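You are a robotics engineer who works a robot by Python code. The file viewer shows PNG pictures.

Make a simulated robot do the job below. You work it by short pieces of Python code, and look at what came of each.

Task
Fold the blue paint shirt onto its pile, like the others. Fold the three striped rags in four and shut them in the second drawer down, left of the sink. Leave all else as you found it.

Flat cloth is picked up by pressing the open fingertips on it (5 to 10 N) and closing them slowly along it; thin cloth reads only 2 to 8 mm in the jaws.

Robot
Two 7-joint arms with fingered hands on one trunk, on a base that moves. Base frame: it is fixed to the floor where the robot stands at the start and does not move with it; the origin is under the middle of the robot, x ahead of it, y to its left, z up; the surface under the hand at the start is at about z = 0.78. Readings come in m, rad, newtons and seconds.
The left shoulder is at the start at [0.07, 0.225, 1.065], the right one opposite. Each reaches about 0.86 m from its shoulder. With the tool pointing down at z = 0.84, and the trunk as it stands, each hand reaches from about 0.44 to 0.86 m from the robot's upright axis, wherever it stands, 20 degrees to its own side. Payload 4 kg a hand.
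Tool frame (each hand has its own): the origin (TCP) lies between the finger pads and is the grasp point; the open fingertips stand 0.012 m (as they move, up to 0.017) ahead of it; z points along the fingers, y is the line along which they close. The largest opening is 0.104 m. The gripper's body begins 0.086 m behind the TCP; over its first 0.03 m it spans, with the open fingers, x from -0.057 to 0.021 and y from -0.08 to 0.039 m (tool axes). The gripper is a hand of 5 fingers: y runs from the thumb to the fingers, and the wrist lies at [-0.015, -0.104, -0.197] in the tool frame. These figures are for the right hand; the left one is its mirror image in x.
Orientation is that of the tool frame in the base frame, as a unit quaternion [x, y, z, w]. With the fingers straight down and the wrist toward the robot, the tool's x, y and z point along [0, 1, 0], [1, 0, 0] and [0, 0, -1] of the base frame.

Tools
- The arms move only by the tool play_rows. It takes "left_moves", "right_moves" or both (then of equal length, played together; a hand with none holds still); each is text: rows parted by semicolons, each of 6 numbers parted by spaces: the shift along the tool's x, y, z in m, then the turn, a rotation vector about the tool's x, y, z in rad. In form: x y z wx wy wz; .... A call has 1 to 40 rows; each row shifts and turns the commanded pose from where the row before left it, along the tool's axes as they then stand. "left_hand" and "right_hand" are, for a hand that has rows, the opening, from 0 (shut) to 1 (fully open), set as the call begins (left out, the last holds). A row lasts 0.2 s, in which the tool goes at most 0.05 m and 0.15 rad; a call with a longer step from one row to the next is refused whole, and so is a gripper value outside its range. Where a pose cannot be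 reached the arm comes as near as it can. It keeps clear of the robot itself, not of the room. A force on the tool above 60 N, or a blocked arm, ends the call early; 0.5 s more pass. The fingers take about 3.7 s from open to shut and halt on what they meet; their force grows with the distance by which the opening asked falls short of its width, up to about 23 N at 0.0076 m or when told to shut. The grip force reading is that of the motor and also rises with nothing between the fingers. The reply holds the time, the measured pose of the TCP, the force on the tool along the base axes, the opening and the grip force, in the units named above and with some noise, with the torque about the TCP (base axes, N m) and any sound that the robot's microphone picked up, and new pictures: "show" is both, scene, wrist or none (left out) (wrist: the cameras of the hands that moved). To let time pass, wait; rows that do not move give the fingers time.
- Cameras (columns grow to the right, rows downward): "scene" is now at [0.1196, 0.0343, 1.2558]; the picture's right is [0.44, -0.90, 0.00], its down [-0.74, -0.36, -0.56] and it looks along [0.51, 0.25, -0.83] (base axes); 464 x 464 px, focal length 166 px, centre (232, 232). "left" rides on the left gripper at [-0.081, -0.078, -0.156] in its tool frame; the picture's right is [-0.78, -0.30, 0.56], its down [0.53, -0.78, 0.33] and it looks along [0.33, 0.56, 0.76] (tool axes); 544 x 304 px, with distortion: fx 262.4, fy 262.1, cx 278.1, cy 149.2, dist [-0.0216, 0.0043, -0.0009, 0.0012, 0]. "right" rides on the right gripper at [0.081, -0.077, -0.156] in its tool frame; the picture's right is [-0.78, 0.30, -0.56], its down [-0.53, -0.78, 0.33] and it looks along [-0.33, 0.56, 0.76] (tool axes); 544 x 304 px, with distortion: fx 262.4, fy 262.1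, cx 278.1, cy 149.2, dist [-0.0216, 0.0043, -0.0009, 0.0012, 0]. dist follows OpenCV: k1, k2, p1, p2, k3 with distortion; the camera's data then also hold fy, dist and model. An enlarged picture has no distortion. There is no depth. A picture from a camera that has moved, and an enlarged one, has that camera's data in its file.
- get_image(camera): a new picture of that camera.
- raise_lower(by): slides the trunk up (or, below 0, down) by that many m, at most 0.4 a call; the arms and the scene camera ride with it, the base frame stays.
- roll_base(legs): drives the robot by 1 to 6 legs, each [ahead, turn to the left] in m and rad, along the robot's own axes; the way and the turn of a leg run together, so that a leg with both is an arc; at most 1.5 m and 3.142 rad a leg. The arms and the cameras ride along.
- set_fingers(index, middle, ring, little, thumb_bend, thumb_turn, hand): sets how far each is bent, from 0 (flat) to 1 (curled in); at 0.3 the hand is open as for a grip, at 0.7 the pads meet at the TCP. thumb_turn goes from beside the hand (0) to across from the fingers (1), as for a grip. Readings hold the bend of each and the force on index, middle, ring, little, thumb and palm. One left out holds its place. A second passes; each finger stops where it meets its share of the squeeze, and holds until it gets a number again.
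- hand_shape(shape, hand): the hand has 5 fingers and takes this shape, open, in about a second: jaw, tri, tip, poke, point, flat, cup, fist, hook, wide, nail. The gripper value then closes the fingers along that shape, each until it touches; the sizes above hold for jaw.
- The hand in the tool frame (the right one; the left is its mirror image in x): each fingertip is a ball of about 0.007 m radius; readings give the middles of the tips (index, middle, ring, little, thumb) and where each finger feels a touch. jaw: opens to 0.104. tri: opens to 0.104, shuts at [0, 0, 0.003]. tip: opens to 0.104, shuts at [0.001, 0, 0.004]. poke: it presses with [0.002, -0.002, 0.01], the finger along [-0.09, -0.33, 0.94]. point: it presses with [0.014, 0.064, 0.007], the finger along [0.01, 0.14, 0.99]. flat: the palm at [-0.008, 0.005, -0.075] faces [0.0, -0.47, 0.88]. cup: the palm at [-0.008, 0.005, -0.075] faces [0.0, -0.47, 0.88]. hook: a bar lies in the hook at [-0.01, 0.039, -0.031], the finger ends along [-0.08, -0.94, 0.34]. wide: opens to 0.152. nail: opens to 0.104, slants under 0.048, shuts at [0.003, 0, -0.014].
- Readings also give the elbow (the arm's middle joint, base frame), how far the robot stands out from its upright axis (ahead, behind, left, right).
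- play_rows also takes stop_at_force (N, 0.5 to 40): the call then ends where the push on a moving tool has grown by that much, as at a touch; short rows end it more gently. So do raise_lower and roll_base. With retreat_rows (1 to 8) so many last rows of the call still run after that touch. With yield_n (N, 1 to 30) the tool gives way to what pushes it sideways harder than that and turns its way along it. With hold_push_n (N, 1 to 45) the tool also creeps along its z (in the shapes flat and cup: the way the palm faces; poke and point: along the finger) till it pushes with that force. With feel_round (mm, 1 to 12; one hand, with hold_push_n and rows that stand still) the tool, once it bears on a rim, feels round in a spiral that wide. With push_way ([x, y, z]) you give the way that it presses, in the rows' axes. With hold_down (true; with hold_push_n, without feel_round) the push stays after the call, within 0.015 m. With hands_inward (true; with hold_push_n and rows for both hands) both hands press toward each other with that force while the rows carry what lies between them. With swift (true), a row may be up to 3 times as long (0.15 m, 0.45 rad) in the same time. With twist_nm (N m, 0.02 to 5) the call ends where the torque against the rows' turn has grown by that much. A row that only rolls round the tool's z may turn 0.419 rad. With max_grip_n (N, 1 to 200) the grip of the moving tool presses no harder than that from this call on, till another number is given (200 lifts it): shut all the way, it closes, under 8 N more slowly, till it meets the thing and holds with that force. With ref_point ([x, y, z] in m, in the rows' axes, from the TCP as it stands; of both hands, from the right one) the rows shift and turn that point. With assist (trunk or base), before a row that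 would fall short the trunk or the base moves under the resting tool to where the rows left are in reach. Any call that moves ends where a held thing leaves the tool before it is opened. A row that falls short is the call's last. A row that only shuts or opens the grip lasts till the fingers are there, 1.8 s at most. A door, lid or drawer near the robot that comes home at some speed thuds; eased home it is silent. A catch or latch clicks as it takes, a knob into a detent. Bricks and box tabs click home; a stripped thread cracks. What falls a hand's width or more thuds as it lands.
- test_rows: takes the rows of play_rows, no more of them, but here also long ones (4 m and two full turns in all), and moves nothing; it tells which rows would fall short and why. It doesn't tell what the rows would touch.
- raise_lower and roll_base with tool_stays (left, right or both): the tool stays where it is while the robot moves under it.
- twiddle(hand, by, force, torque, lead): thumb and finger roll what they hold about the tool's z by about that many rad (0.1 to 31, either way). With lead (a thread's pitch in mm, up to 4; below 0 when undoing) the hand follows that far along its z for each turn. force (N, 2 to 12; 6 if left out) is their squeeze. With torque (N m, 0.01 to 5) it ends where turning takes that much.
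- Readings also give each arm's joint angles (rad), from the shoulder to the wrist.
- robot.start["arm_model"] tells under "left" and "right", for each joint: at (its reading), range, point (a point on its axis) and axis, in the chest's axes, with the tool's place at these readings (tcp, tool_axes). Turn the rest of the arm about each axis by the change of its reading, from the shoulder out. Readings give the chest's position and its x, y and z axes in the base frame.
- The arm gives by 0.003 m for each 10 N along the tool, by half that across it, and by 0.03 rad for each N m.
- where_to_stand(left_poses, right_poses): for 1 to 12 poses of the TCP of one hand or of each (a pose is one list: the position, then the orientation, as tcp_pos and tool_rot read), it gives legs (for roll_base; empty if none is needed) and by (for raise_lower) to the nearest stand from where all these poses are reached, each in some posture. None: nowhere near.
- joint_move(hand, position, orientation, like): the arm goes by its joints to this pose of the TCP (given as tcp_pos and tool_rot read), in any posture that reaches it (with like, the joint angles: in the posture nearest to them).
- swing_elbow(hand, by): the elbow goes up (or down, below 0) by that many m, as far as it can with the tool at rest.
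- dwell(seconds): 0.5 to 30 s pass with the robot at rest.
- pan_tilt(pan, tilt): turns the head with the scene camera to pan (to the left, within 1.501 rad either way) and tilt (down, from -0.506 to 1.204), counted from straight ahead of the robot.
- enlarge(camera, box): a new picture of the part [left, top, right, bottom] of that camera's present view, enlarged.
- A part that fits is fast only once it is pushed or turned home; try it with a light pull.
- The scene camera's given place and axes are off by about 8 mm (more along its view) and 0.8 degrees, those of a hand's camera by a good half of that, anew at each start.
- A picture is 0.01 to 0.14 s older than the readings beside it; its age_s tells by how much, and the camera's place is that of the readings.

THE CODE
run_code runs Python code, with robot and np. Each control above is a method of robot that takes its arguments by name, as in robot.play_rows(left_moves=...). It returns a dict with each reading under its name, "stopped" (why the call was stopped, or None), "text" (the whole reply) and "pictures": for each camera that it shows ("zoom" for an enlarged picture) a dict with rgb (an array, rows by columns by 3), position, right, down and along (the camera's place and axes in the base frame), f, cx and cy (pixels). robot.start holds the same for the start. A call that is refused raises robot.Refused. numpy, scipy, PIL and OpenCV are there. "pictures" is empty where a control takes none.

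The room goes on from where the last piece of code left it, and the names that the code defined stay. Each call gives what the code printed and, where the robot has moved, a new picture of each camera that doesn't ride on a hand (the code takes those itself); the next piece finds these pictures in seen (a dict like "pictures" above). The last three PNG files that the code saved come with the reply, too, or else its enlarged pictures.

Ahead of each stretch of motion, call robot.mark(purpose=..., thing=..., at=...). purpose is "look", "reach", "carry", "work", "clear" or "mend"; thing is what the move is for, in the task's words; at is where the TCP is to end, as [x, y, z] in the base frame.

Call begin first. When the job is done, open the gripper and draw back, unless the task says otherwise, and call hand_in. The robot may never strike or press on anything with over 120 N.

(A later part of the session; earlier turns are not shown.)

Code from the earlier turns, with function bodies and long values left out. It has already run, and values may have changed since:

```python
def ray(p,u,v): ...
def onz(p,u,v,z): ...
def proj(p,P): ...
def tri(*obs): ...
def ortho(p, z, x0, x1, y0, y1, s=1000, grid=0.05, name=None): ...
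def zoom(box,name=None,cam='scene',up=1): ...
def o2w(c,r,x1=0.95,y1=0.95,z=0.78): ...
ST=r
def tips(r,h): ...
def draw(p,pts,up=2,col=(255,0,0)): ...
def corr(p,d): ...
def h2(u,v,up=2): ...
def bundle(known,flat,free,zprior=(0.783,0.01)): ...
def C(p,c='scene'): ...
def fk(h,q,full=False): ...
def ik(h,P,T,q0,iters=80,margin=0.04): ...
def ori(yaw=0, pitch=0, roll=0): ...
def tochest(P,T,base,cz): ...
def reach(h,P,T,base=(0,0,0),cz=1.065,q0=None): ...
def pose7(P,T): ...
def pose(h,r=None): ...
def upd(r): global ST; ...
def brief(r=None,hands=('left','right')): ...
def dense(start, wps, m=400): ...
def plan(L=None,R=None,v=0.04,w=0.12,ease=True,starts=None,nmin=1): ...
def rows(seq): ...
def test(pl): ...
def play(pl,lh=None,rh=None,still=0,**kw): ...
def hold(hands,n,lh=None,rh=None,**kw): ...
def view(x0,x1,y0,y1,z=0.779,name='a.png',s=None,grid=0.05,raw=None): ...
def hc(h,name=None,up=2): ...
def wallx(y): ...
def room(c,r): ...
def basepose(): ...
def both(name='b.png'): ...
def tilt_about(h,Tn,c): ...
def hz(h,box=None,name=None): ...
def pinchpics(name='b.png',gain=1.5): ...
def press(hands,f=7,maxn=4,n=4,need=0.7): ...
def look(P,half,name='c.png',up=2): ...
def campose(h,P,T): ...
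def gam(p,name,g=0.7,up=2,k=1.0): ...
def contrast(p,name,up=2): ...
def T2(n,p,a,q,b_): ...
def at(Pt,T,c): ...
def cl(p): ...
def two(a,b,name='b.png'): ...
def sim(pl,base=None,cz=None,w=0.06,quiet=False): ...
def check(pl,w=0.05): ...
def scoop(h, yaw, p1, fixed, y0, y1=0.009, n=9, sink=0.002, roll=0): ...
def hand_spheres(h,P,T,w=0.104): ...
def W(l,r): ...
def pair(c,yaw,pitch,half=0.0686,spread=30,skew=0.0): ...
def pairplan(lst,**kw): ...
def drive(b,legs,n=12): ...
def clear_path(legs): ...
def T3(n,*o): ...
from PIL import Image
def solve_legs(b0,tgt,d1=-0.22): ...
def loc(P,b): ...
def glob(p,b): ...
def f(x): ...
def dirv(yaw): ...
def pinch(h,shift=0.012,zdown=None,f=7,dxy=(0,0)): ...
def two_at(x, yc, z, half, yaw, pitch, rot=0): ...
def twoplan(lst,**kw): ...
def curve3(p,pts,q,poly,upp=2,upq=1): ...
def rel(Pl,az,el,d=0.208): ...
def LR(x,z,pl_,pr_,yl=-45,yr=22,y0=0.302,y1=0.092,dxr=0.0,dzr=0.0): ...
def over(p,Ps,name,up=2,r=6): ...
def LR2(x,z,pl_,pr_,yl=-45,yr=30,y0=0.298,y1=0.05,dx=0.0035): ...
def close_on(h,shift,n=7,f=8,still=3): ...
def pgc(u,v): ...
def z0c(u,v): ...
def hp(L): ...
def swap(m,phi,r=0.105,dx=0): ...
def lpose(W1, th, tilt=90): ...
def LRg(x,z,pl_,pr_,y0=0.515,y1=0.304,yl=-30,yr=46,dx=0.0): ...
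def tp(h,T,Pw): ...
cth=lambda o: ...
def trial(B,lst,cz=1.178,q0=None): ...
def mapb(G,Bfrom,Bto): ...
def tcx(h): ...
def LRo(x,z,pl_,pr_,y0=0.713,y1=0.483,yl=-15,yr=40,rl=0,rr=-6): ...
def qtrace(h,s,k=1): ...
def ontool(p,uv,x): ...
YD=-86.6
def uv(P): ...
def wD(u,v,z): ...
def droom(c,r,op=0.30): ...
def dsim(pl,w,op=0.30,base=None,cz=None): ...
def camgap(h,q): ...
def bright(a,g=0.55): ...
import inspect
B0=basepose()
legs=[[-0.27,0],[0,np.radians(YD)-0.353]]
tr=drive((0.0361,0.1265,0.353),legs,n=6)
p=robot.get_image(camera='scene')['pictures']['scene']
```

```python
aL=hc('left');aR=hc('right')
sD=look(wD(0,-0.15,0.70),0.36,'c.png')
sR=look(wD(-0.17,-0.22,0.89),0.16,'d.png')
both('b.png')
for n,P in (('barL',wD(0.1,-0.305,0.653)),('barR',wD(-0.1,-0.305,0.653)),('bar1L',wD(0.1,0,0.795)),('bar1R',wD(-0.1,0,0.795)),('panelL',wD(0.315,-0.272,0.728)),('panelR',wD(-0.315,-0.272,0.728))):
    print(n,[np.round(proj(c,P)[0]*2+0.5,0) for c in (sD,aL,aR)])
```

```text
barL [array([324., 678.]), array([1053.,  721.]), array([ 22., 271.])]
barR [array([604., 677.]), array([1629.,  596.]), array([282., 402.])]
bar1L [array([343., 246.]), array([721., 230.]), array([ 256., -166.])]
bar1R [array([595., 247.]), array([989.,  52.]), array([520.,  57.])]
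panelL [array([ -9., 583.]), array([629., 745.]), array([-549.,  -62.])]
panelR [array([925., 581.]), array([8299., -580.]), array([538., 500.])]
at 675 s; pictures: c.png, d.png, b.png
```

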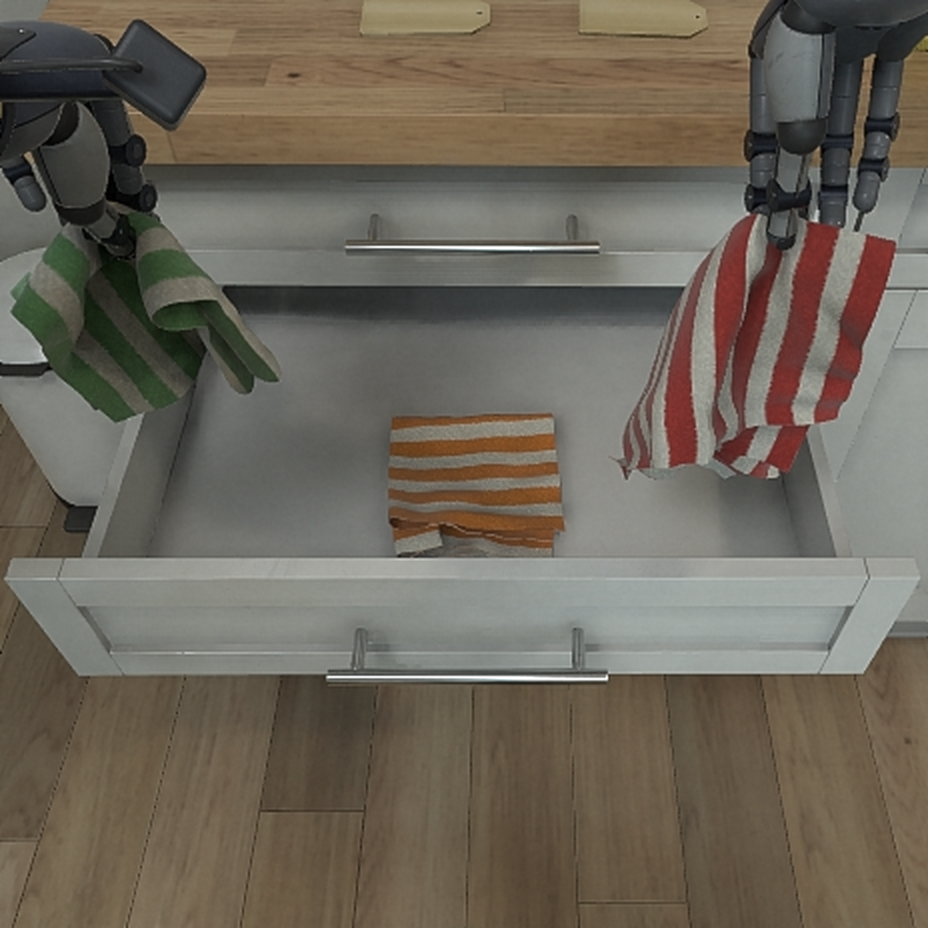

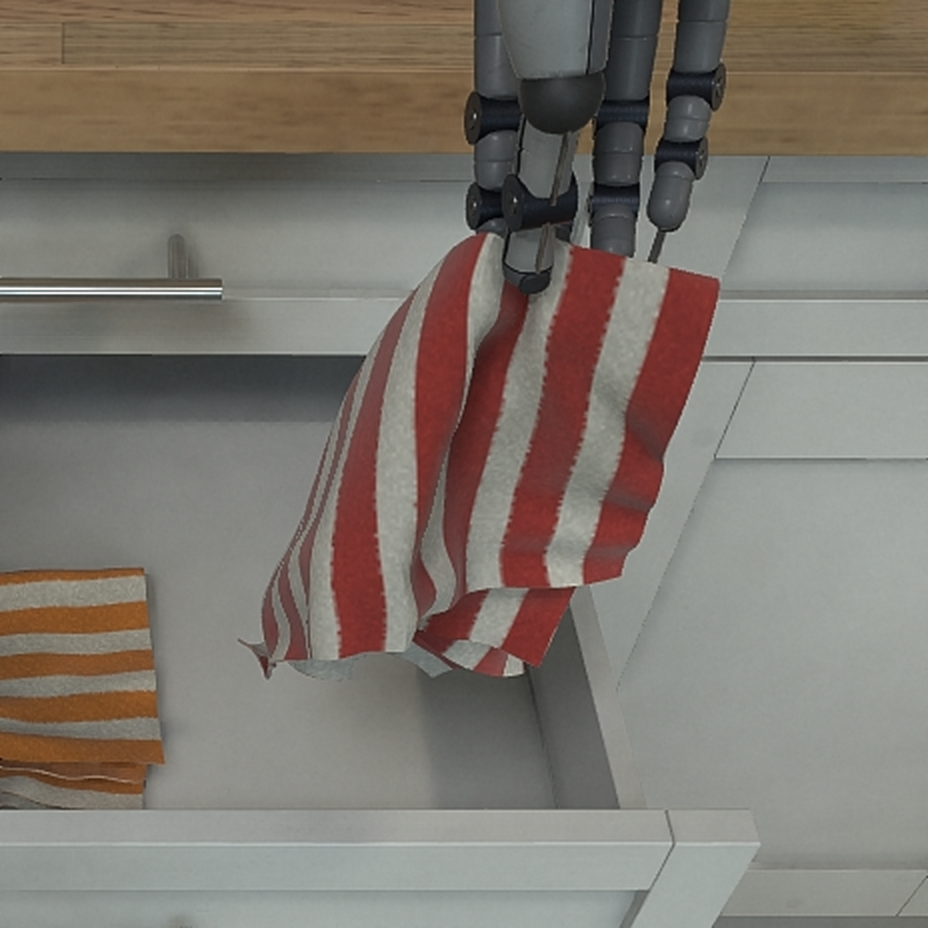

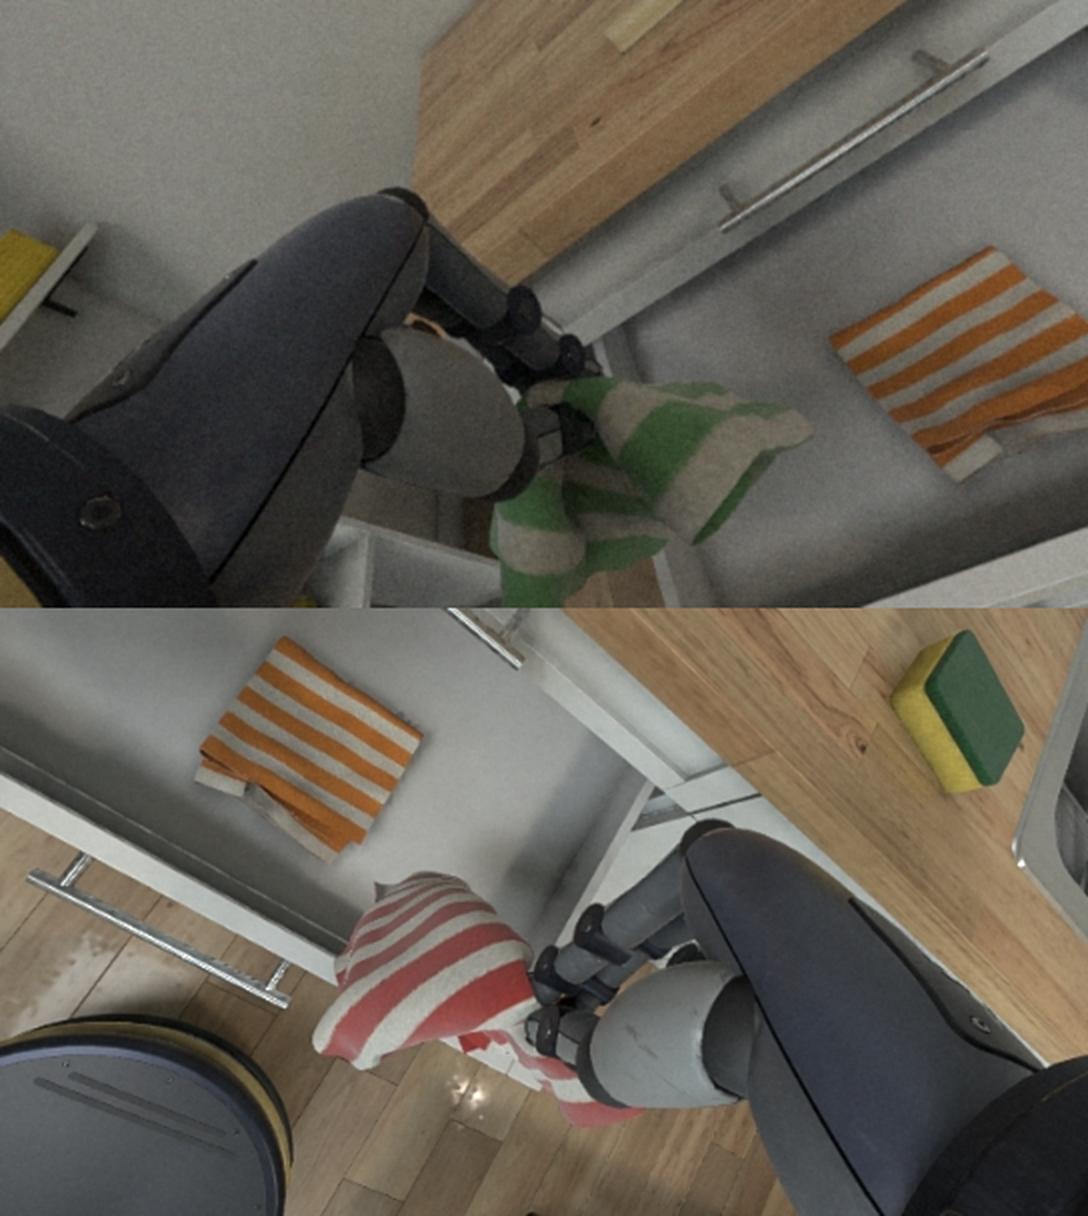

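```python
def TU(n,*o):
    X,e=tri(*[(p,*h2(*q)) for p,q in o]);print(n,uv(X),e);return X
TU('top-half low-left red',(sR,(312,660)),(aR,(318,440)))
TU('white tip',(sR,(400,652)),(aR,(365,460)))
TU('bottom-half low-left',(sR,(240,640)),(aR,(377,275)))
TU('bottom-half low-left b',(sR,(268,675)),(aR,(377,292)))
TU('top-half low-right',(sR,(590,584)),(aR,(600,515)))
TU('orange far L',(sD,(391,417)),(aR,(283,28)),(aL,(831,340)))
TU('orange far R',(sD,(553,414)),(aR,(424,129)),(aL,(991,247)))
TU('orange near L top',(sD,(389,518)),(aR,(201,142)),(aL,(915,440)))
TU('orange near L bottom',(sD,(397,553)),(aR,(195,171)),(aL,(960,480)))
zr=hz('right',[140,100,340,280],'e.png')
zl=look(wD(0.165,-0.2,0.90),0.14,'f.png')
```

```text
top-half low-left red [-0.1175 -0.2793  0.8577] [0.003, 0.003]
white tip [-0.1448 -0.2779  0.8602] [0.0008, 0.0008]
bottom-half low-left [-0.1038 -0.1832  0.7541] [0.0002, 0.0002]
bottom-half low-left b [-0.1134 -0.193   0.7429] [0.0028, 0.0028]
top-half low-right [-0.2336 -0.2506  0.8869] [0.0295, 0.0295]
orange far L [ 0.0785 -0.0255  0.6244] [0.0013, 0.0011, 0.0005]
orange far R [-0.0687 -0.0211  0.6231] [0.0024, 0.0017, 0.0018]
orange near L top [ 0.0695 -0.1489  0.6382] [0.0028, 0.0055, 0.0079]
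orange near L bottom [ 0.0624 -0.1747  0.6222] [0.0016, 0.0014, 0.0019]
at 675 s; pictures: e.png, f.png
```

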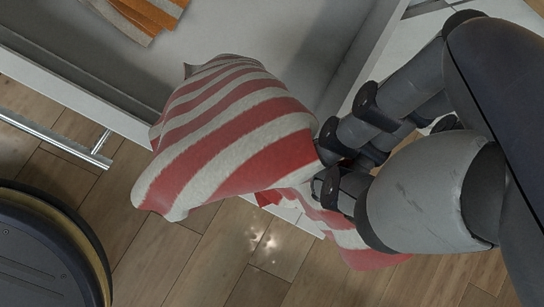

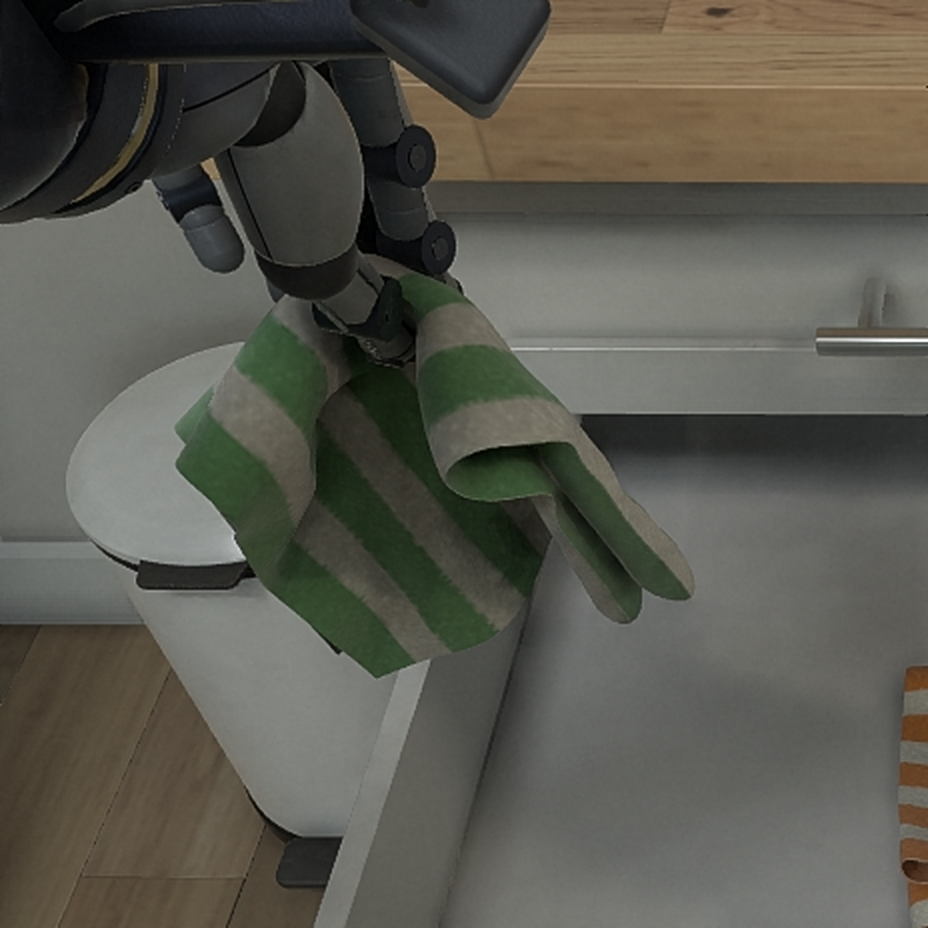

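```python
s2=look(wD(-0.155,-0.23,0.84),0.11,'c.png')
z2=robot.enlarge(camera='right',box=[140,115,340,275])['pictures']['zoom']
Image.fromarray(z2['rgb']).resize((z2['rgb'].shape[1]*2,z2['rgb'].shape[0]*2),Image.LANCZOS).save('e.png')
print(z2['rgb'].shape)
```

```text
(307, 544, 3)
at 675 s; pictures: c.png, e.png
```

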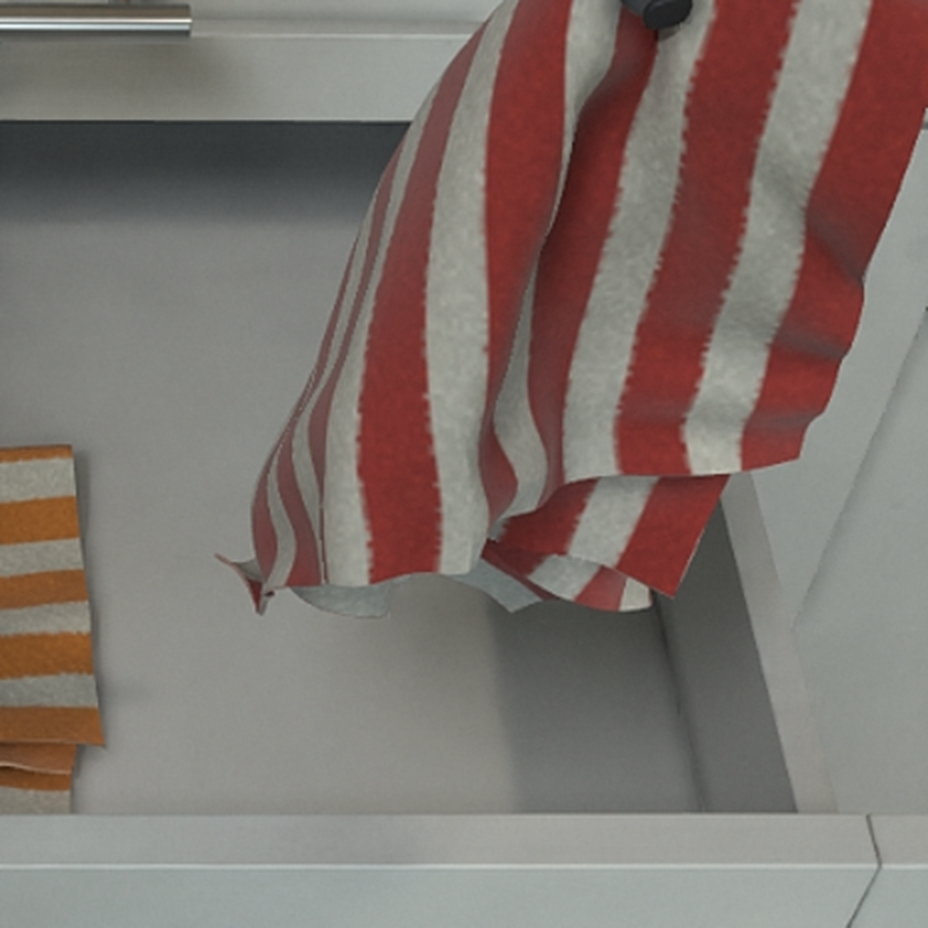

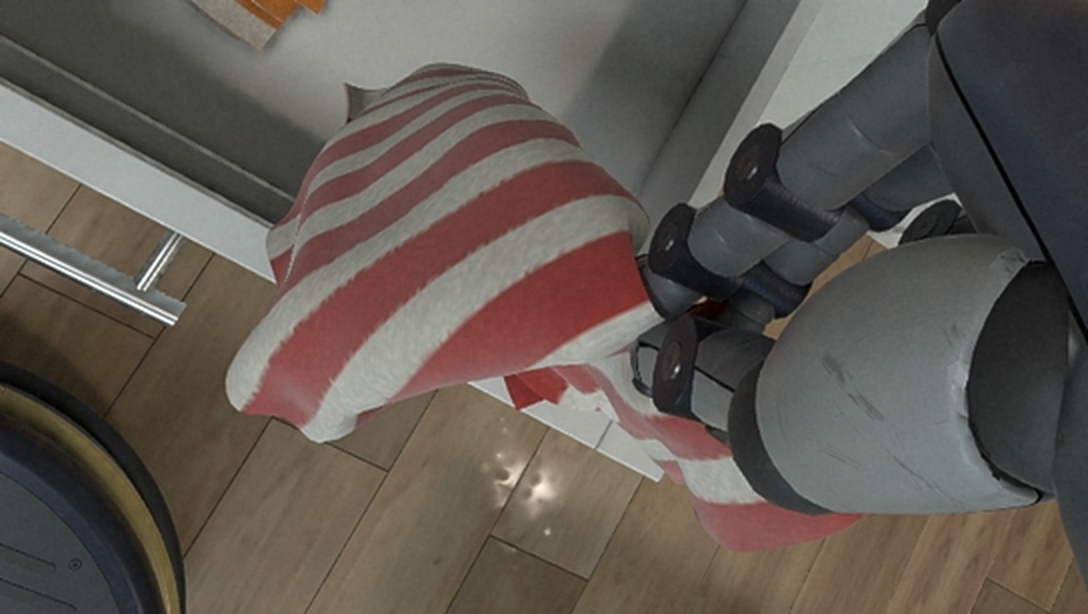

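```python
aL=hc('left','b.png');zl=look(wD(0.165,-0.2,0.90),0.14,'f.png')
TU('right low corner',(zl,(690,598)),(aL,(812,432)))
TU('fold right end',(zl,(449,482)),(aL,(690,543)))
TU('right low corner2',(zl,(625,622)),(aL,(770,452)))
print(uv(pose('left')[0]),ST['left_fingertips'],ST['left_bend'])
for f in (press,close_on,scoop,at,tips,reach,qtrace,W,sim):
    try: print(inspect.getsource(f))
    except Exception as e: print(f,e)
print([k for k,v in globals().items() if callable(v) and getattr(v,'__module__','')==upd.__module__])
```

```text
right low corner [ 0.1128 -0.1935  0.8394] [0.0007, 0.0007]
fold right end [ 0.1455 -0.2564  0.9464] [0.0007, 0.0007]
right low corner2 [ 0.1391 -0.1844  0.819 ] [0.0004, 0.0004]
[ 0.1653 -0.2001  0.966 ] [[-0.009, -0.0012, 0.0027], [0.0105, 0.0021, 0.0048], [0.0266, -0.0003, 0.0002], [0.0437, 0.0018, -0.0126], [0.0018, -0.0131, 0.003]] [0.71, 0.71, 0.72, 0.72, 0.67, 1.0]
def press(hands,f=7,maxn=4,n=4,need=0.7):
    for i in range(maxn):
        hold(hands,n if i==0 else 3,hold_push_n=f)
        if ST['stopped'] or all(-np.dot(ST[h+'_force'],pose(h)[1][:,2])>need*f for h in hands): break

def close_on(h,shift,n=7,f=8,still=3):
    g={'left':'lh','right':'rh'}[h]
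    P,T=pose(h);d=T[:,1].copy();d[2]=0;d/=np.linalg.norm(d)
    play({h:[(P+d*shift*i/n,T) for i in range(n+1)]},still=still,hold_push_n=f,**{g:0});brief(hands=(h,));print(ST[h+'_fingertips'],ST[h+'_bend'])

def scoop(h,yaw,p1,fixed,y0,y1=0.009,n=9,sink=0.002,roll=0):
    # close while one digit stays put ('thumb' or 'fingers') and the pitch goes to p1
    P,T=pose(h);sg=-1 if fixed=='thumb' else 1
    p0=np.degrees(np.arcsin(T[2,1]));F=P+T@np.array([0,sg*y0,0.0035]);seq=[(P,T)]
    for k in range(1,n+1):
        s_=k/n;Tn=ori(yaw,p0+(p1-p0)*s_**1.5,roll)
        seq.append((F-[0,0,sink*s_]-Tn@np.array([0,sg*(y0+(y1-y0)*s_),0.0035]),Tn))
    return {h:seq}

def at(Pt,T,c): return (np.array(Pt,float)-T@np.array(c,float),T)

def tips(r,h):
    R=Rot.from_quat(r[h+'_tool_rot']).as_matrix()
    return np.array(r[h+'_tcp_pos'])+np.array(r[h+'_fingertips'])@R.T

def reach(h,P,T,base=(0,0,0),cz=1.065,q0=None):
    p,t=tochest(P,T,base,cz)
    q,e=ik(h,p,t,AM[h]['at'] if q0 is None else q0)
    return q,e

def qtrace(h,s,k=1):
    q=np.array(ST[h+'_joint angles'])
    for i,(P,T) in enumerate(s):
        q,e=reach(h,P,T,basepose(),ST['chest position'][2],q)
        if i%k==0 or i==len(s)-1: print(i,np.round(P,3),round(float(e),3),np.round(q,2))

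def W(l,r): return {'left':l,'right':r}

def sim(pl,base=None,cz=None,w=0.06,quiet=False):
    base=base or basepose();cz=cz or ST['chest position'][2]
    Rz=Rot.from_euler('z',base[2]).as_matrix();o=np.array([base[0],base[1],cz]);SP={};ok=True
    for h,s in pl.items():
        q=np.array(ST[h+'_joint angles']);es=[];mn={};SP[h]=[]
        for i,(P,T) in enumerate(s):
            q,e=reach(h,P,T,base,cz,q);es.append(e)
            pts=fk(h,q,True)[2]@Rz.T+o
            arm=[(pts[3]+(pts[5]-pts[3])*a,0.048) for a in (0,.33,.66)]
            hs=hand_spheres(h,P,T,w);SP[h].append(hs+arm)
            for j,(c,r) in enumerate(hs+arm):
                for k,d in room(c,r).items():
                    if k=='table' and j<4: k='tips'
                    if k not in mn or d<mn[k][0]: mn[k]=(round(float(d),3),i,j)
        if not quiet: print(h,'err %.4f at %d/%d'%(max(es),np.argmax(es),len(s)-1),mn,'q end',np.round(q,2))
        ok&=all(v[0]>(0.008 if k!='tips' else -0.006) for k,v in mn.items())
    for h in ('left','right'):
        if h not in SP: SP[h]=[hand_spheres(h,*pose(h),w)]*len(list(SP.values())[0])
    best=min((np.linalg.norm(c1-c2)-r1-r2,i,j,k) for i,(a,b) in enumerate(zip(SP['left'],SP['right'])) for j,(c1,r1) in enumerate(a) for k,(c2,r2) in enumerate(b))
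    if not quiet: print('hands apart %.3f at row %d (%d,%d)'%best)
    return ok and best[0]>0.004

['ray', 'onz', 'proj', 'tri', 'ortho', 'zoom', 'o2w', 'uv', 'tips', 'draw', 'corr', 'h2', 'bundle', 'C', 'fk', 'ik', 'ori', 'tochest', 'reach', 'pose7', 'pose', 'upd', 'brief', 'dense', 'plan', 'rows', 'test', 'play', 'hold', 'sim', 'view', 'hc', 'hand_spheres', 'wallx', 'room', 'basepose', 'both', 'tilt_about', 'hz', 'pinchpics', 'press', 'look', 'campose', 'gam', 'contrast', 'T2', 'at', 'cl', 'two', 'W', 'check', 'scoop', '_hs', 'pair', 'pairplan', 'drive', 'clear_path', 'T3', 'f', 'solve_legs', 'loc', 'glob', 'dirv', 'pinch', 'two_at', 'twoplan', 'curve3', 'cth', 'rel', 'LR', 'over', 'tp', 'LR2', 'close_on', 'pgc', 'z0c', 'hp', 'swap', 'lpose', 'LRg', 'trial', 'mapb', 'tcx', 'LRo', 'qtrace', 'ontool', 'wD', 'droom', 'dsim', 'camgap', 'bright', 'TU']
at 675 s; pictures: b.png, f.png
```

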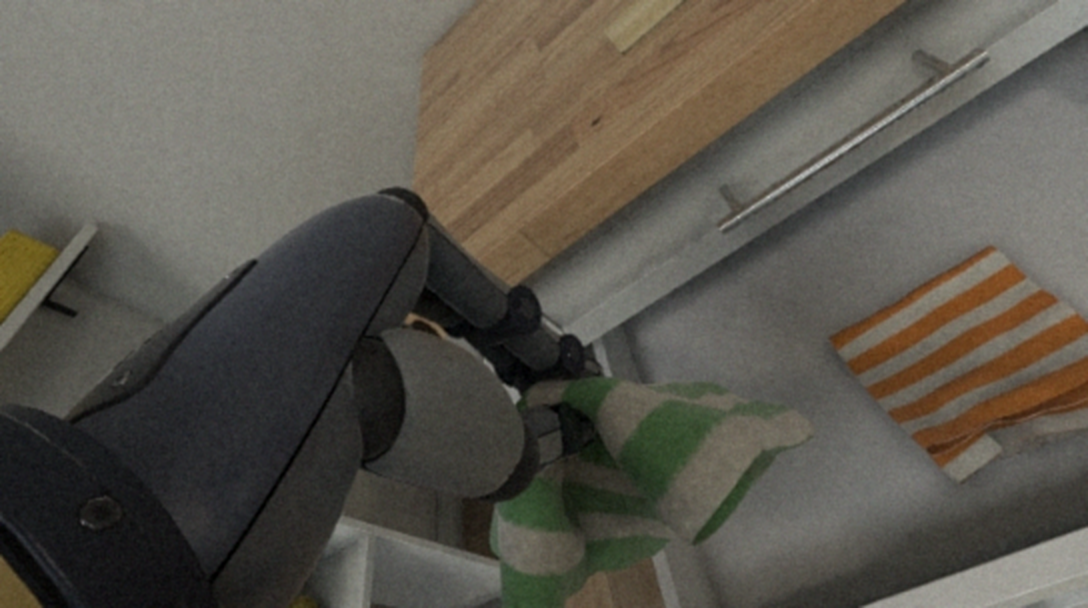

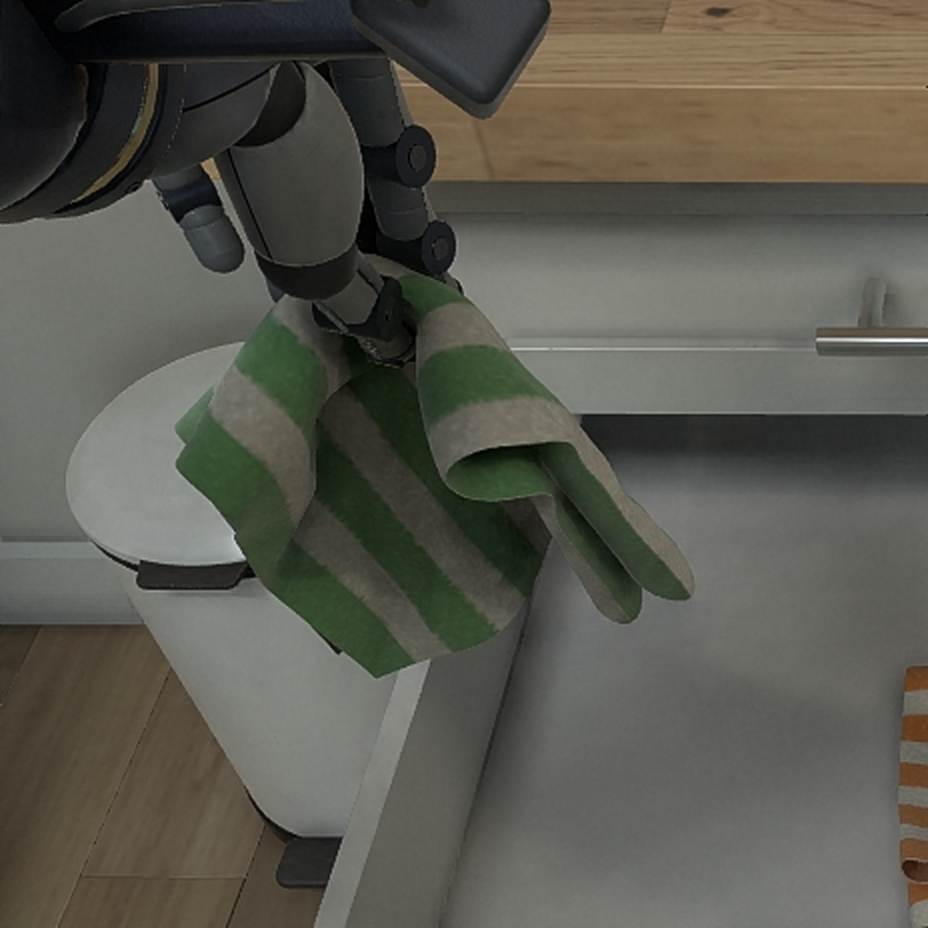

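```python
for z in (0.82,0.84,0.86): print(z,uv(onz(zl,*h2(376,678),z)))
uG=0.165
wp=[(wD(uG,-0.10,0.875),ori(YD,14)),(wD(uG,-0.05,0.795),ori(YD,14)),(wD(uG,-0.062,0.75),ori(YD,10)),(wD(uG,-0.105,0.69),ori(YD,3)),(wD(uG,-0.135,0.645),ori(YD,0))]
pl=plan(L=wp,v=0.035)
qtrace('left',pl['left'],2);dsim(pl,0.01,op=0.305)
print([ (np.round(j['range'],2)) for j in robot.start['arm_model']['left']['joints']] if 'joints' in robot.start['arm_model']['left'] else robot.start['arm_model']['left'].keys())
print(robot.test_rows(left_moves='; '.join(rows(pl['left'])))['text'])
```

```text
0.82 [ 0.2168 -0.2113  0.82  ]
0.84 [ 0.2056 -0.2293  0.84  ]
0.86 [ 0.1945 -0.2474  0.86  ]
0 [ 0.018 -0.517  0.966] 0.0 [ 1.12  0.83 -0.82  2.13  0.71 -1.61  0.94]
2 [ 0.02  -0.559  0.935] 0.0 [ 1.08  0.78 -0.86  1.98  0.64 -1.48  0.89]
4 [ 0.023 -0.608  0.886] 0.0 [ 1.04  0.71 -0.91  1.78  0.56 -1.31  0.84]
6 [ 0.025 -0.652  0.832] 0.0 [ 1.    0.63 -0.95  1.56  0.5  -1.14  0.8 ]
8 [ 0.026 -0.661  0.767] 0.0 [ 0.95  0.58 -0.99  1.42  0.46 -1.02  0.79]
10 [ 0.024 -0.626  0.708] 0.0 [ 0.87  0.59 -1.02  1.42  0.49 -1.03  0.8 ]
12 [ 0.021 -0.589  0.655] 0.0 [ 0.78  0.6  -1.04  1.44  0.48 -1.02  0.83]
13 [ 0.021 -0.582  0.645] 0.0 [ 0.77  0.6  -1.05  1.44  0.48 -1.01  0.84]
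left drawer room {'cab': (0.041, 7, 4), 'counter': (0.017, 7, 5), 'bar1': (0.05, 8, 4), 'panel': (0.048, 13, 8), 'walls': (0.03, 13, 7)}
dict_keys(['at', 'range', 'point', 'axis', 'slides', 'tcp', 'tool_axes'])
every row is in reach
left fingertips at the last pose, as now bent (base frame): [[0.013, -0.581, 0.642], [0.032, -0.583, 0.64], [0.049, -0.58, 0.645], [0.065, -0.581, 0.657], [0.023, -0.568, 0.642]]
at 675 s; pictures: scene
```

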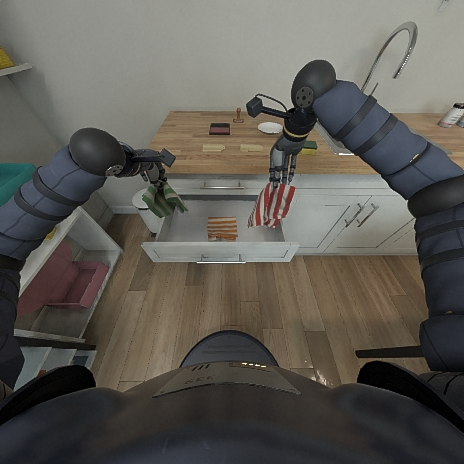

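```python
aR=hc('right')
for n,q,z in (('panel top inner',(100,215),0.728),('panel top inner',(300,328),0.728),('thin line',(100,190),0.71),('thin line',(300,318),0.71),('floor edge?',(100,130),0.62),('floor edge?',(300,270),0.62)):
    print(n,uv(onz(aR,*h2(*q),z)))
print('cam',uv(aR['position']))
z3=robot.enlarge(camera='right',box=[0,20,200,200])['pictures']['zoom'];Image.fromarray(bright(z3['rgb']) if False else z3['rgb']).resize((1088,614),Image.LANCZOS).save('e.png')
wp1=[(wD(uG,-0.095,0.885),ori(YD,20)),(wD(uG,-0.040,0.812),ori(YD,26)),(wD(uG,-0.030,0.785),ori(YD,26))]
wp2=[(wD(uG,-0.040,0.765),ori(YD,23)),(wD(uG,-0.068,0.750),ori(YD,17)),(wD(uG,-0.110,0.713),ori(YD,8)),(wD(uG,-0.142,0.672),ori(YD,-2)),(wD(uG,-0.155,0.648),ori(YD,-8))]
pl=plan(L=wp1+wp2,v=0.035)
qtrace('left',pl['left'],2);dsim(pl,0.01,op=0.305)
print(robot.test_rows(left_moves='; '.join(rows(pl['left'])))['text'])
dsim({'left':[(wD(uG,-0.175,0.635),ori(YD,-8))]},0.045,op=0.305)
```

```text
panel top inner [ 0.0581 -0.2412  0.728 ]
panel top inner [-0.0804 -0.242   0.728 ]
thin line [ 0.0736 -0.2278  0.71  ]
thin line [-0.076  -0.2364  0.71  ]
floor edge? [ 0.1342 -0.1877  0.62  ]
floor edge? [-0.0496 -0.2021  0.62  ]
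cam [-0.0911 -0.2238  1.1462]
0 [ 0.018 -0.517  0.966] 0.0 [ 1.12  0.83 -0.82  2.13  0.71 -1.61  0.94]
2 [ 0.02  -0.558  0.94 ] 0.0 [ 1.07  0.79 -0.86  2.01  0.61 -1.47  0.91]
4 [ 0.023 -0.609  0.898] 0.0 [ 1.01  0.74 -0.91  1.84  0.48 -1.27  0.89]
6 [ 0.025 -0.653  0.85 ] 0.0 [ 0.95  0.67 -0.94  1.66  0.33 -1.06  0.9 ]
8 [ 0.027 -0.685  0.794] 0.0 [ 0.89  0.59 -0.97  1.47  0.18 -0.86  0.96]
10 [ 0.025 -0.648  0.749] 0.0 [ 0.86  0.62 -1.    1.51  0.31 -0.95  0.92]
12 [ 0.022 -0.6    0.705] 0.0 [ 0.82  0.65 -1.03  1.55  0.44 -1.05  0.88]
14 [ 0.02  -0.566  0.657] 0.0 [ 0.81  0.62 -1.06  1.46  0.6  -1.11  0.8 ]
15 [ 0.02  -0.562  0.648] 0.0 [ 0.81  0.61 -1.07  1.43  0.63 -1.12  0.78]
left drawer room {'cab': (0.032, 8, 4), 'counter': (0.013, 8, 5), 'bar1': (0.048, 9, 4), 'panel': (0.037, 15, 8), 'walls': (0.03, 15, 7)}
every row is in reach
left fingertips at the last pose, as now bent (base frame): [[0.011, -0.561, 0.645], [0.03, -0.562, 0.643], [0.047, -0.56, 0.648], [0.063, -0.563, 0.66], [0.022, -0.548, 0.647]]
left drawer room {'cab': (0.146, 0, 6), 'counter': (0.178, 0, 6), 'bar1': (0.14, 0, 6), 'panel': (0.017, 0, 8), 'walls': (0.026, 0, 7)}
at 675 s; pictures: scene, e.png
```

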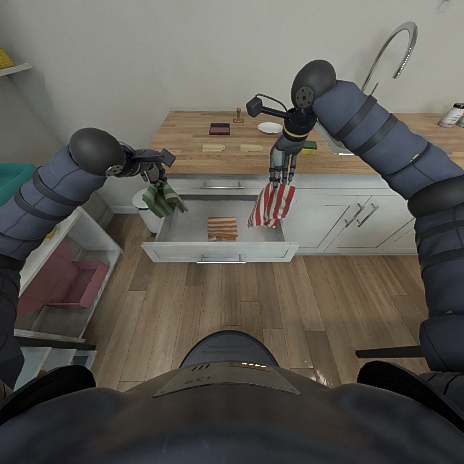

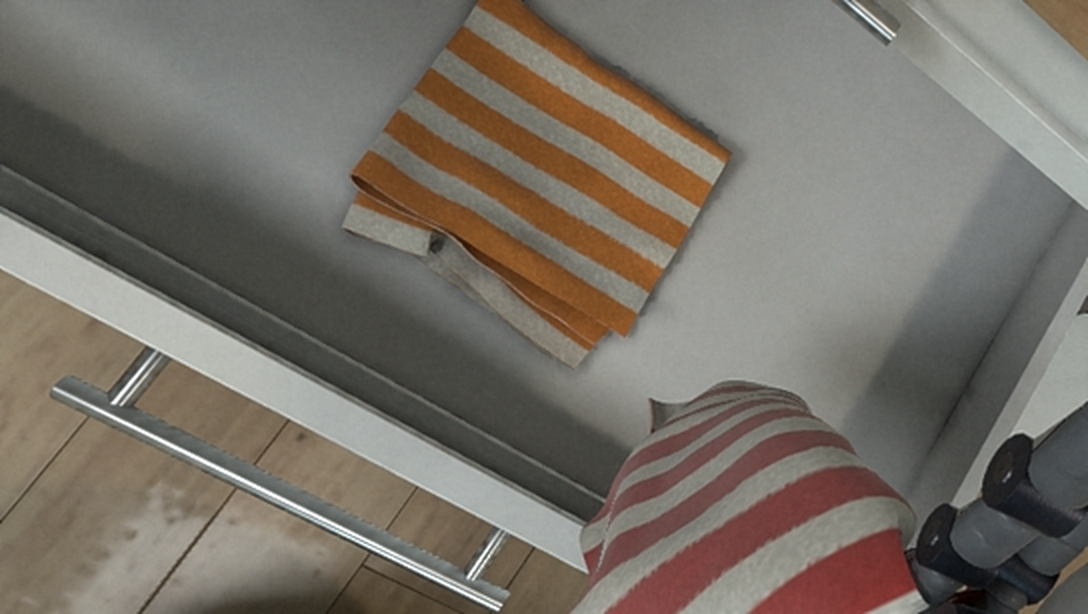

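```python
def droom(c,r,op=0.30):
    u,v,z=uv(c);d={}
    def box(lo,hi):
        w=np.maximum(np.array(lo)-[u,v,z],np.array([u,v,z])-np.array(hi));return (np.linalg.norm(np.maximum(w,0)) if w.max()>0 else w.max())-r
    d['cab']=min(box([-2,0.03,0.728],[0.33,0.7,0.91]),box([-2,0.03,0],[-0.27,0.7,0.91]),box([0.27,0.03,0],[0.33,0.7,0.91]))
    d['counter']=box([-2,0.0,0.865],[0.34,0.7,0.91])
    d['bar1']=box([-0.1,-0.006,0.788],[0.1,0.03,0.802])
    d['panel']=min(box([-0.315,0.033-op,0.585],[0.315,0.062-op,0.728]),box([-0.27,0.05-op,0.6],[0.27,0.075-op,0.712]))
    d['walls']=min(box([0.252,0.05-op,0.6],[0.275,0.1,0.715]),box([-0.275,0.05-op,0.6],[-0.255,0.1,0.715]))
    return d
wp1=[(wD(uG,-0.097,0.885),ori(YD,20)),(wD(uG,-0.042,0.812),ori(YD,27)),(wD(uG,-0.030,0.783),ori(YD,28))]
pl=plan(L=wp1,v=0.03)
if dsim(pl,0.01,op=0.305):
    robot.mark(purpose="carry",thing="the green striped rag",at=list(map(float,wD(uG,-0.142,0.645))))
    play(pl);brief(hands=('left',))
    aL=hc('left','b.png');zl=look(wD(0.165,-0.06,0.70),0.16,'f.png')
```

```text
left drawer room {'cab': (0.032, 10, 4), 'counter': (0.014, 8, 4), 'bar1': (0.052, 10, 0), 'panel': (0.13, 10, 16), 'walls': (0.086, 10, 1)}
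t 678.3 stopped: None | base [-0.218, 0.0319, -1.504] chest [-0.2168, 0.0305, 1.0756]
  left [ 0.0271 -0.6864  0.7836] z [ 0.03 -0.47 -0.88] y [ 0.05 -0.88  0.47] F [-0.3, 0.8, 0.1] w 0.0 g 16.0 ff [0.0, 0.0, 0.1, 0.1, 0.1, 0.0] q [ 0.85  0.58 -0.95  1.46  0.1  -0.82  0.99] elb [0.193, -0.236, 0.8961]
  >> ["left joints allow a turn about the tool's z of: [0.698, -2.269]", 'stops so far: 2, the hardest at 81 N']
at 679 s; pictures: scene, b.png, f.png
```

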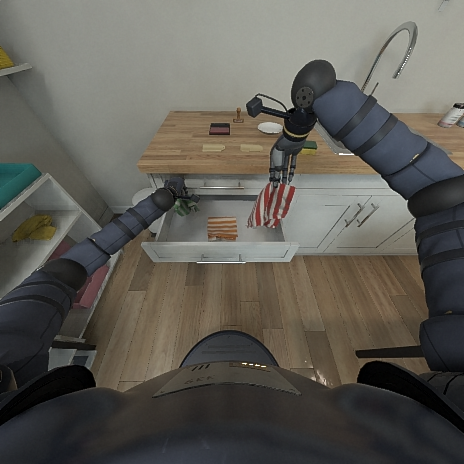

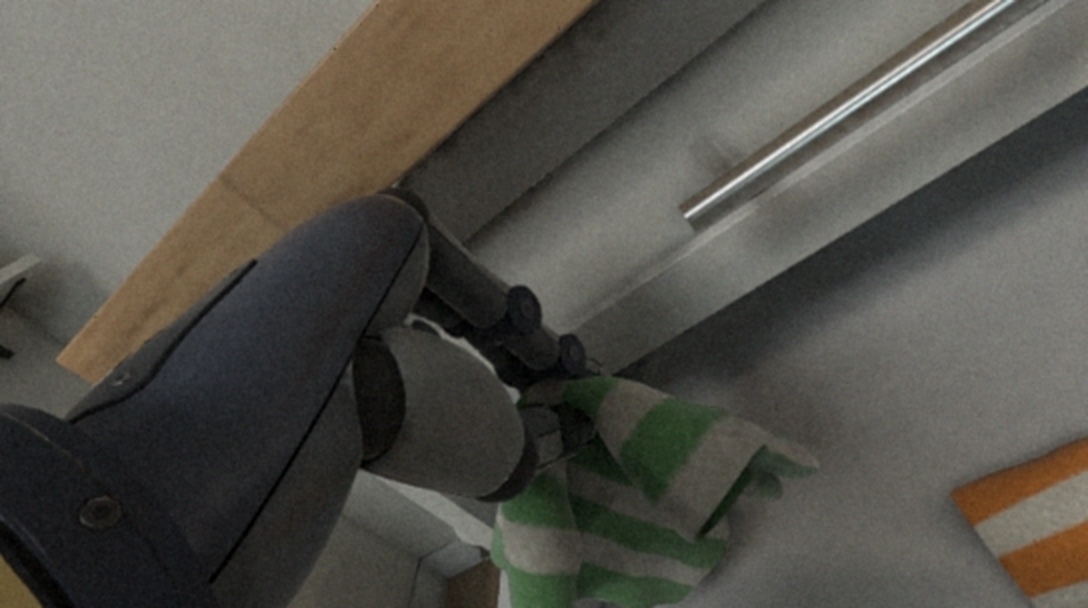

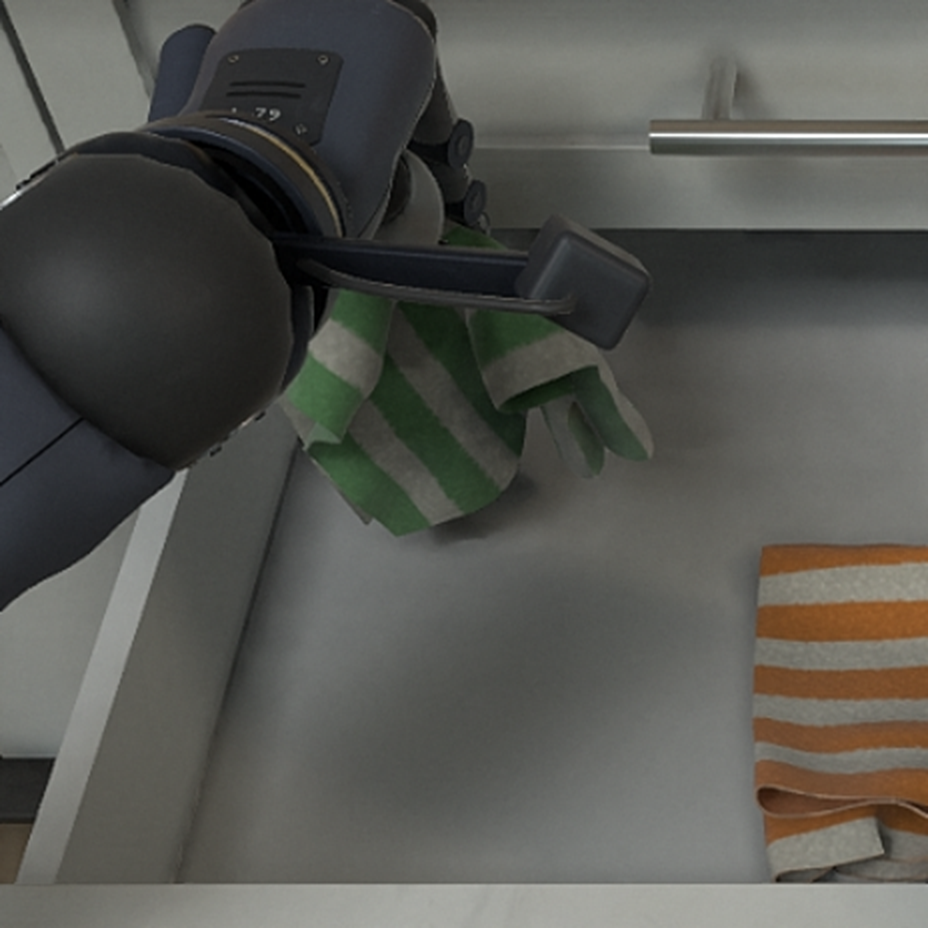

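```python
TU('orange far L',(zl,(763,546)),(aL,(952,493)))
TU('right low corner',(zl,(652,457)),(aL,(818,466)))
TU('right low corner2',(zl,(596,476)),(aL,(778,497)))
TU('bar1 L end',(zl,(650,137)),(aL,(687,217)))
TU('white/green low',(zl,(470,512)),(aL,(712,568)))
aR=hc('right','e.png')
for z in (0.62,0.635,0.65): print(z,uv(onz(zl,*h2(398,535),z)),uv(onz(zl,*h2(367,523),z)))
print('wall foot',uv(onz(zl,*h2(250,610),0.62)),uv(onz(zl,*h2(190,850),0.62)),'wall top',uv(onz(zl,*h2(140,620),0.71)))
```

```text
orange far L [ 0.0773 -0.0167  0.6133] [0.0005, 0.0005]
right low corner [0.12   0.0074 0.6369] [0.0001, 0.0001]
right low corner2 [0.146  0.0117 0.622 ] [0.0017, 0.0017]
bar1 L end [ 0.098  -0.0027  0.7962] [0.001, 0.001]
white/green low [ 0.1877 -0.018   0.634 ] [0.0014, 0.0014]
0.62 [ 0.2168 -0.0178  0.62  ] [ 0.2298 -0.0115  0.62  ]
0.635 [ 0.211  -0.0316  0.635 ] [ 0.2237 -0.0255  0.635 ]
0.65 [ 0.2052 -0.0455  0.65  ] [ 0.2176 -0.0395  0.65  ]
wall foot [ 0.2652 -0.0558  0.62  ] [ 0.2626 -0.1651  0.62  ] wall top [ 0.2579 -0.138   0.71  ]
at 680 s; pictures: e.png
```

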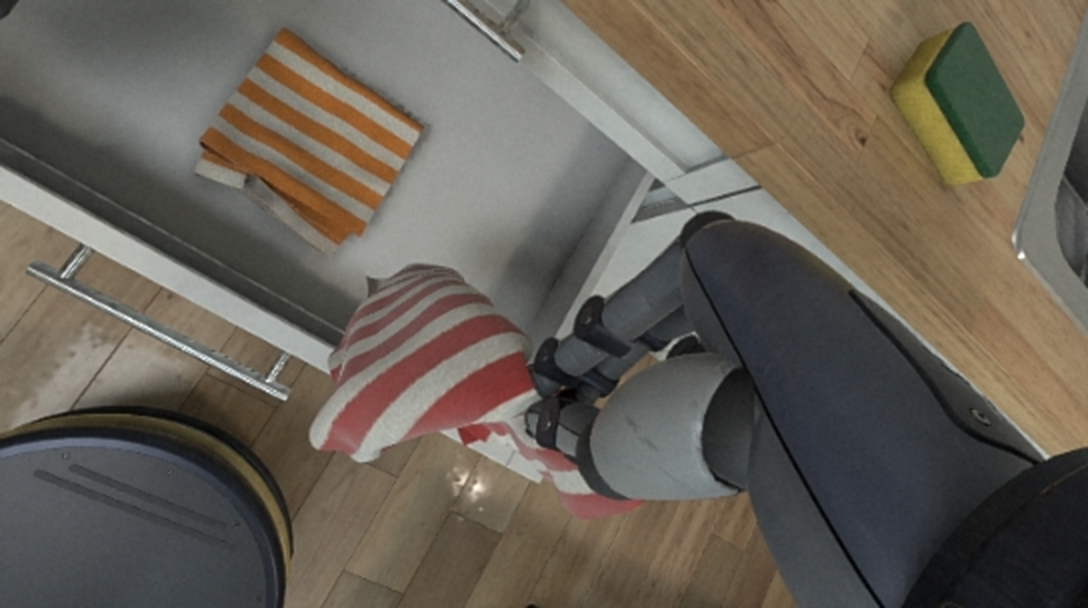

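```python
wp2=[(wD(uG,-0.036,0.760),ori(YD,25)),(wD(uG,-0.062,0.738),ori(YD,18)),(wD(uG,-0.103,0.700),ori(YD,7)),(wD(uG,-0.132,0.662),ori(YD,-4)),(wD(uG,-0.142,0.642),ori(YD,-10))]
pl=plan(L=wp2,v=0.018,w=0.08)
print(dsim({'left':[(wD(uG,-0.162,0.625),ori(YD,-10))]},0.045,op=0.305))
if dsim(pl,0.01,op=0.305):
    play(pl);brief(hands=('left',))
    aL=hc('left','b.png');zl=look(wD(0.165,-0.09,0.65),0.16,'f.png')
```

```text
left drawer room {'cab': (0.131, 0, 6), 'counter': (0.174, 0, 9), 'bar1': (0.132, 0, 6), 'panel': (0.009, 0, 8), 'walls': (0.026, 0, 7)}
True
left drawer room {'cab': (0.032, 0, 4), 'counter': (0.021, 0, 5), 'bar1': (0.047, 2, 4), 'panel': (0.029, 12, 8), 'walls': (0.027, 12, 7)}
t 682.4 stopped: None | base [-0.218, 0.0319, -1.504] chest [-0.2168, 0.0306, 1.0758]
  left [ 0.0206 -0.5743  0.6424] z [-0.02  0.18 -0.98] y [ 0.06 -0.98 -0.18] F [0.8, 0.7, 2.0] w 0.0 g 15.7 ff [0.1, 0.0, 0.1, 0.1, 0.0, 0.0] q [ 0.84  0.56 -1.05  1.33  0.67 -1.12  0.71] elb [0.185, -0.237, 0.89]
  >> ["left joints allow a turn about the tool's z of: [1.396, -1.571]", 'stops so far: 2, the hardest at 81 N']
at 683 s; pictures: scene, b.png, f.png
```

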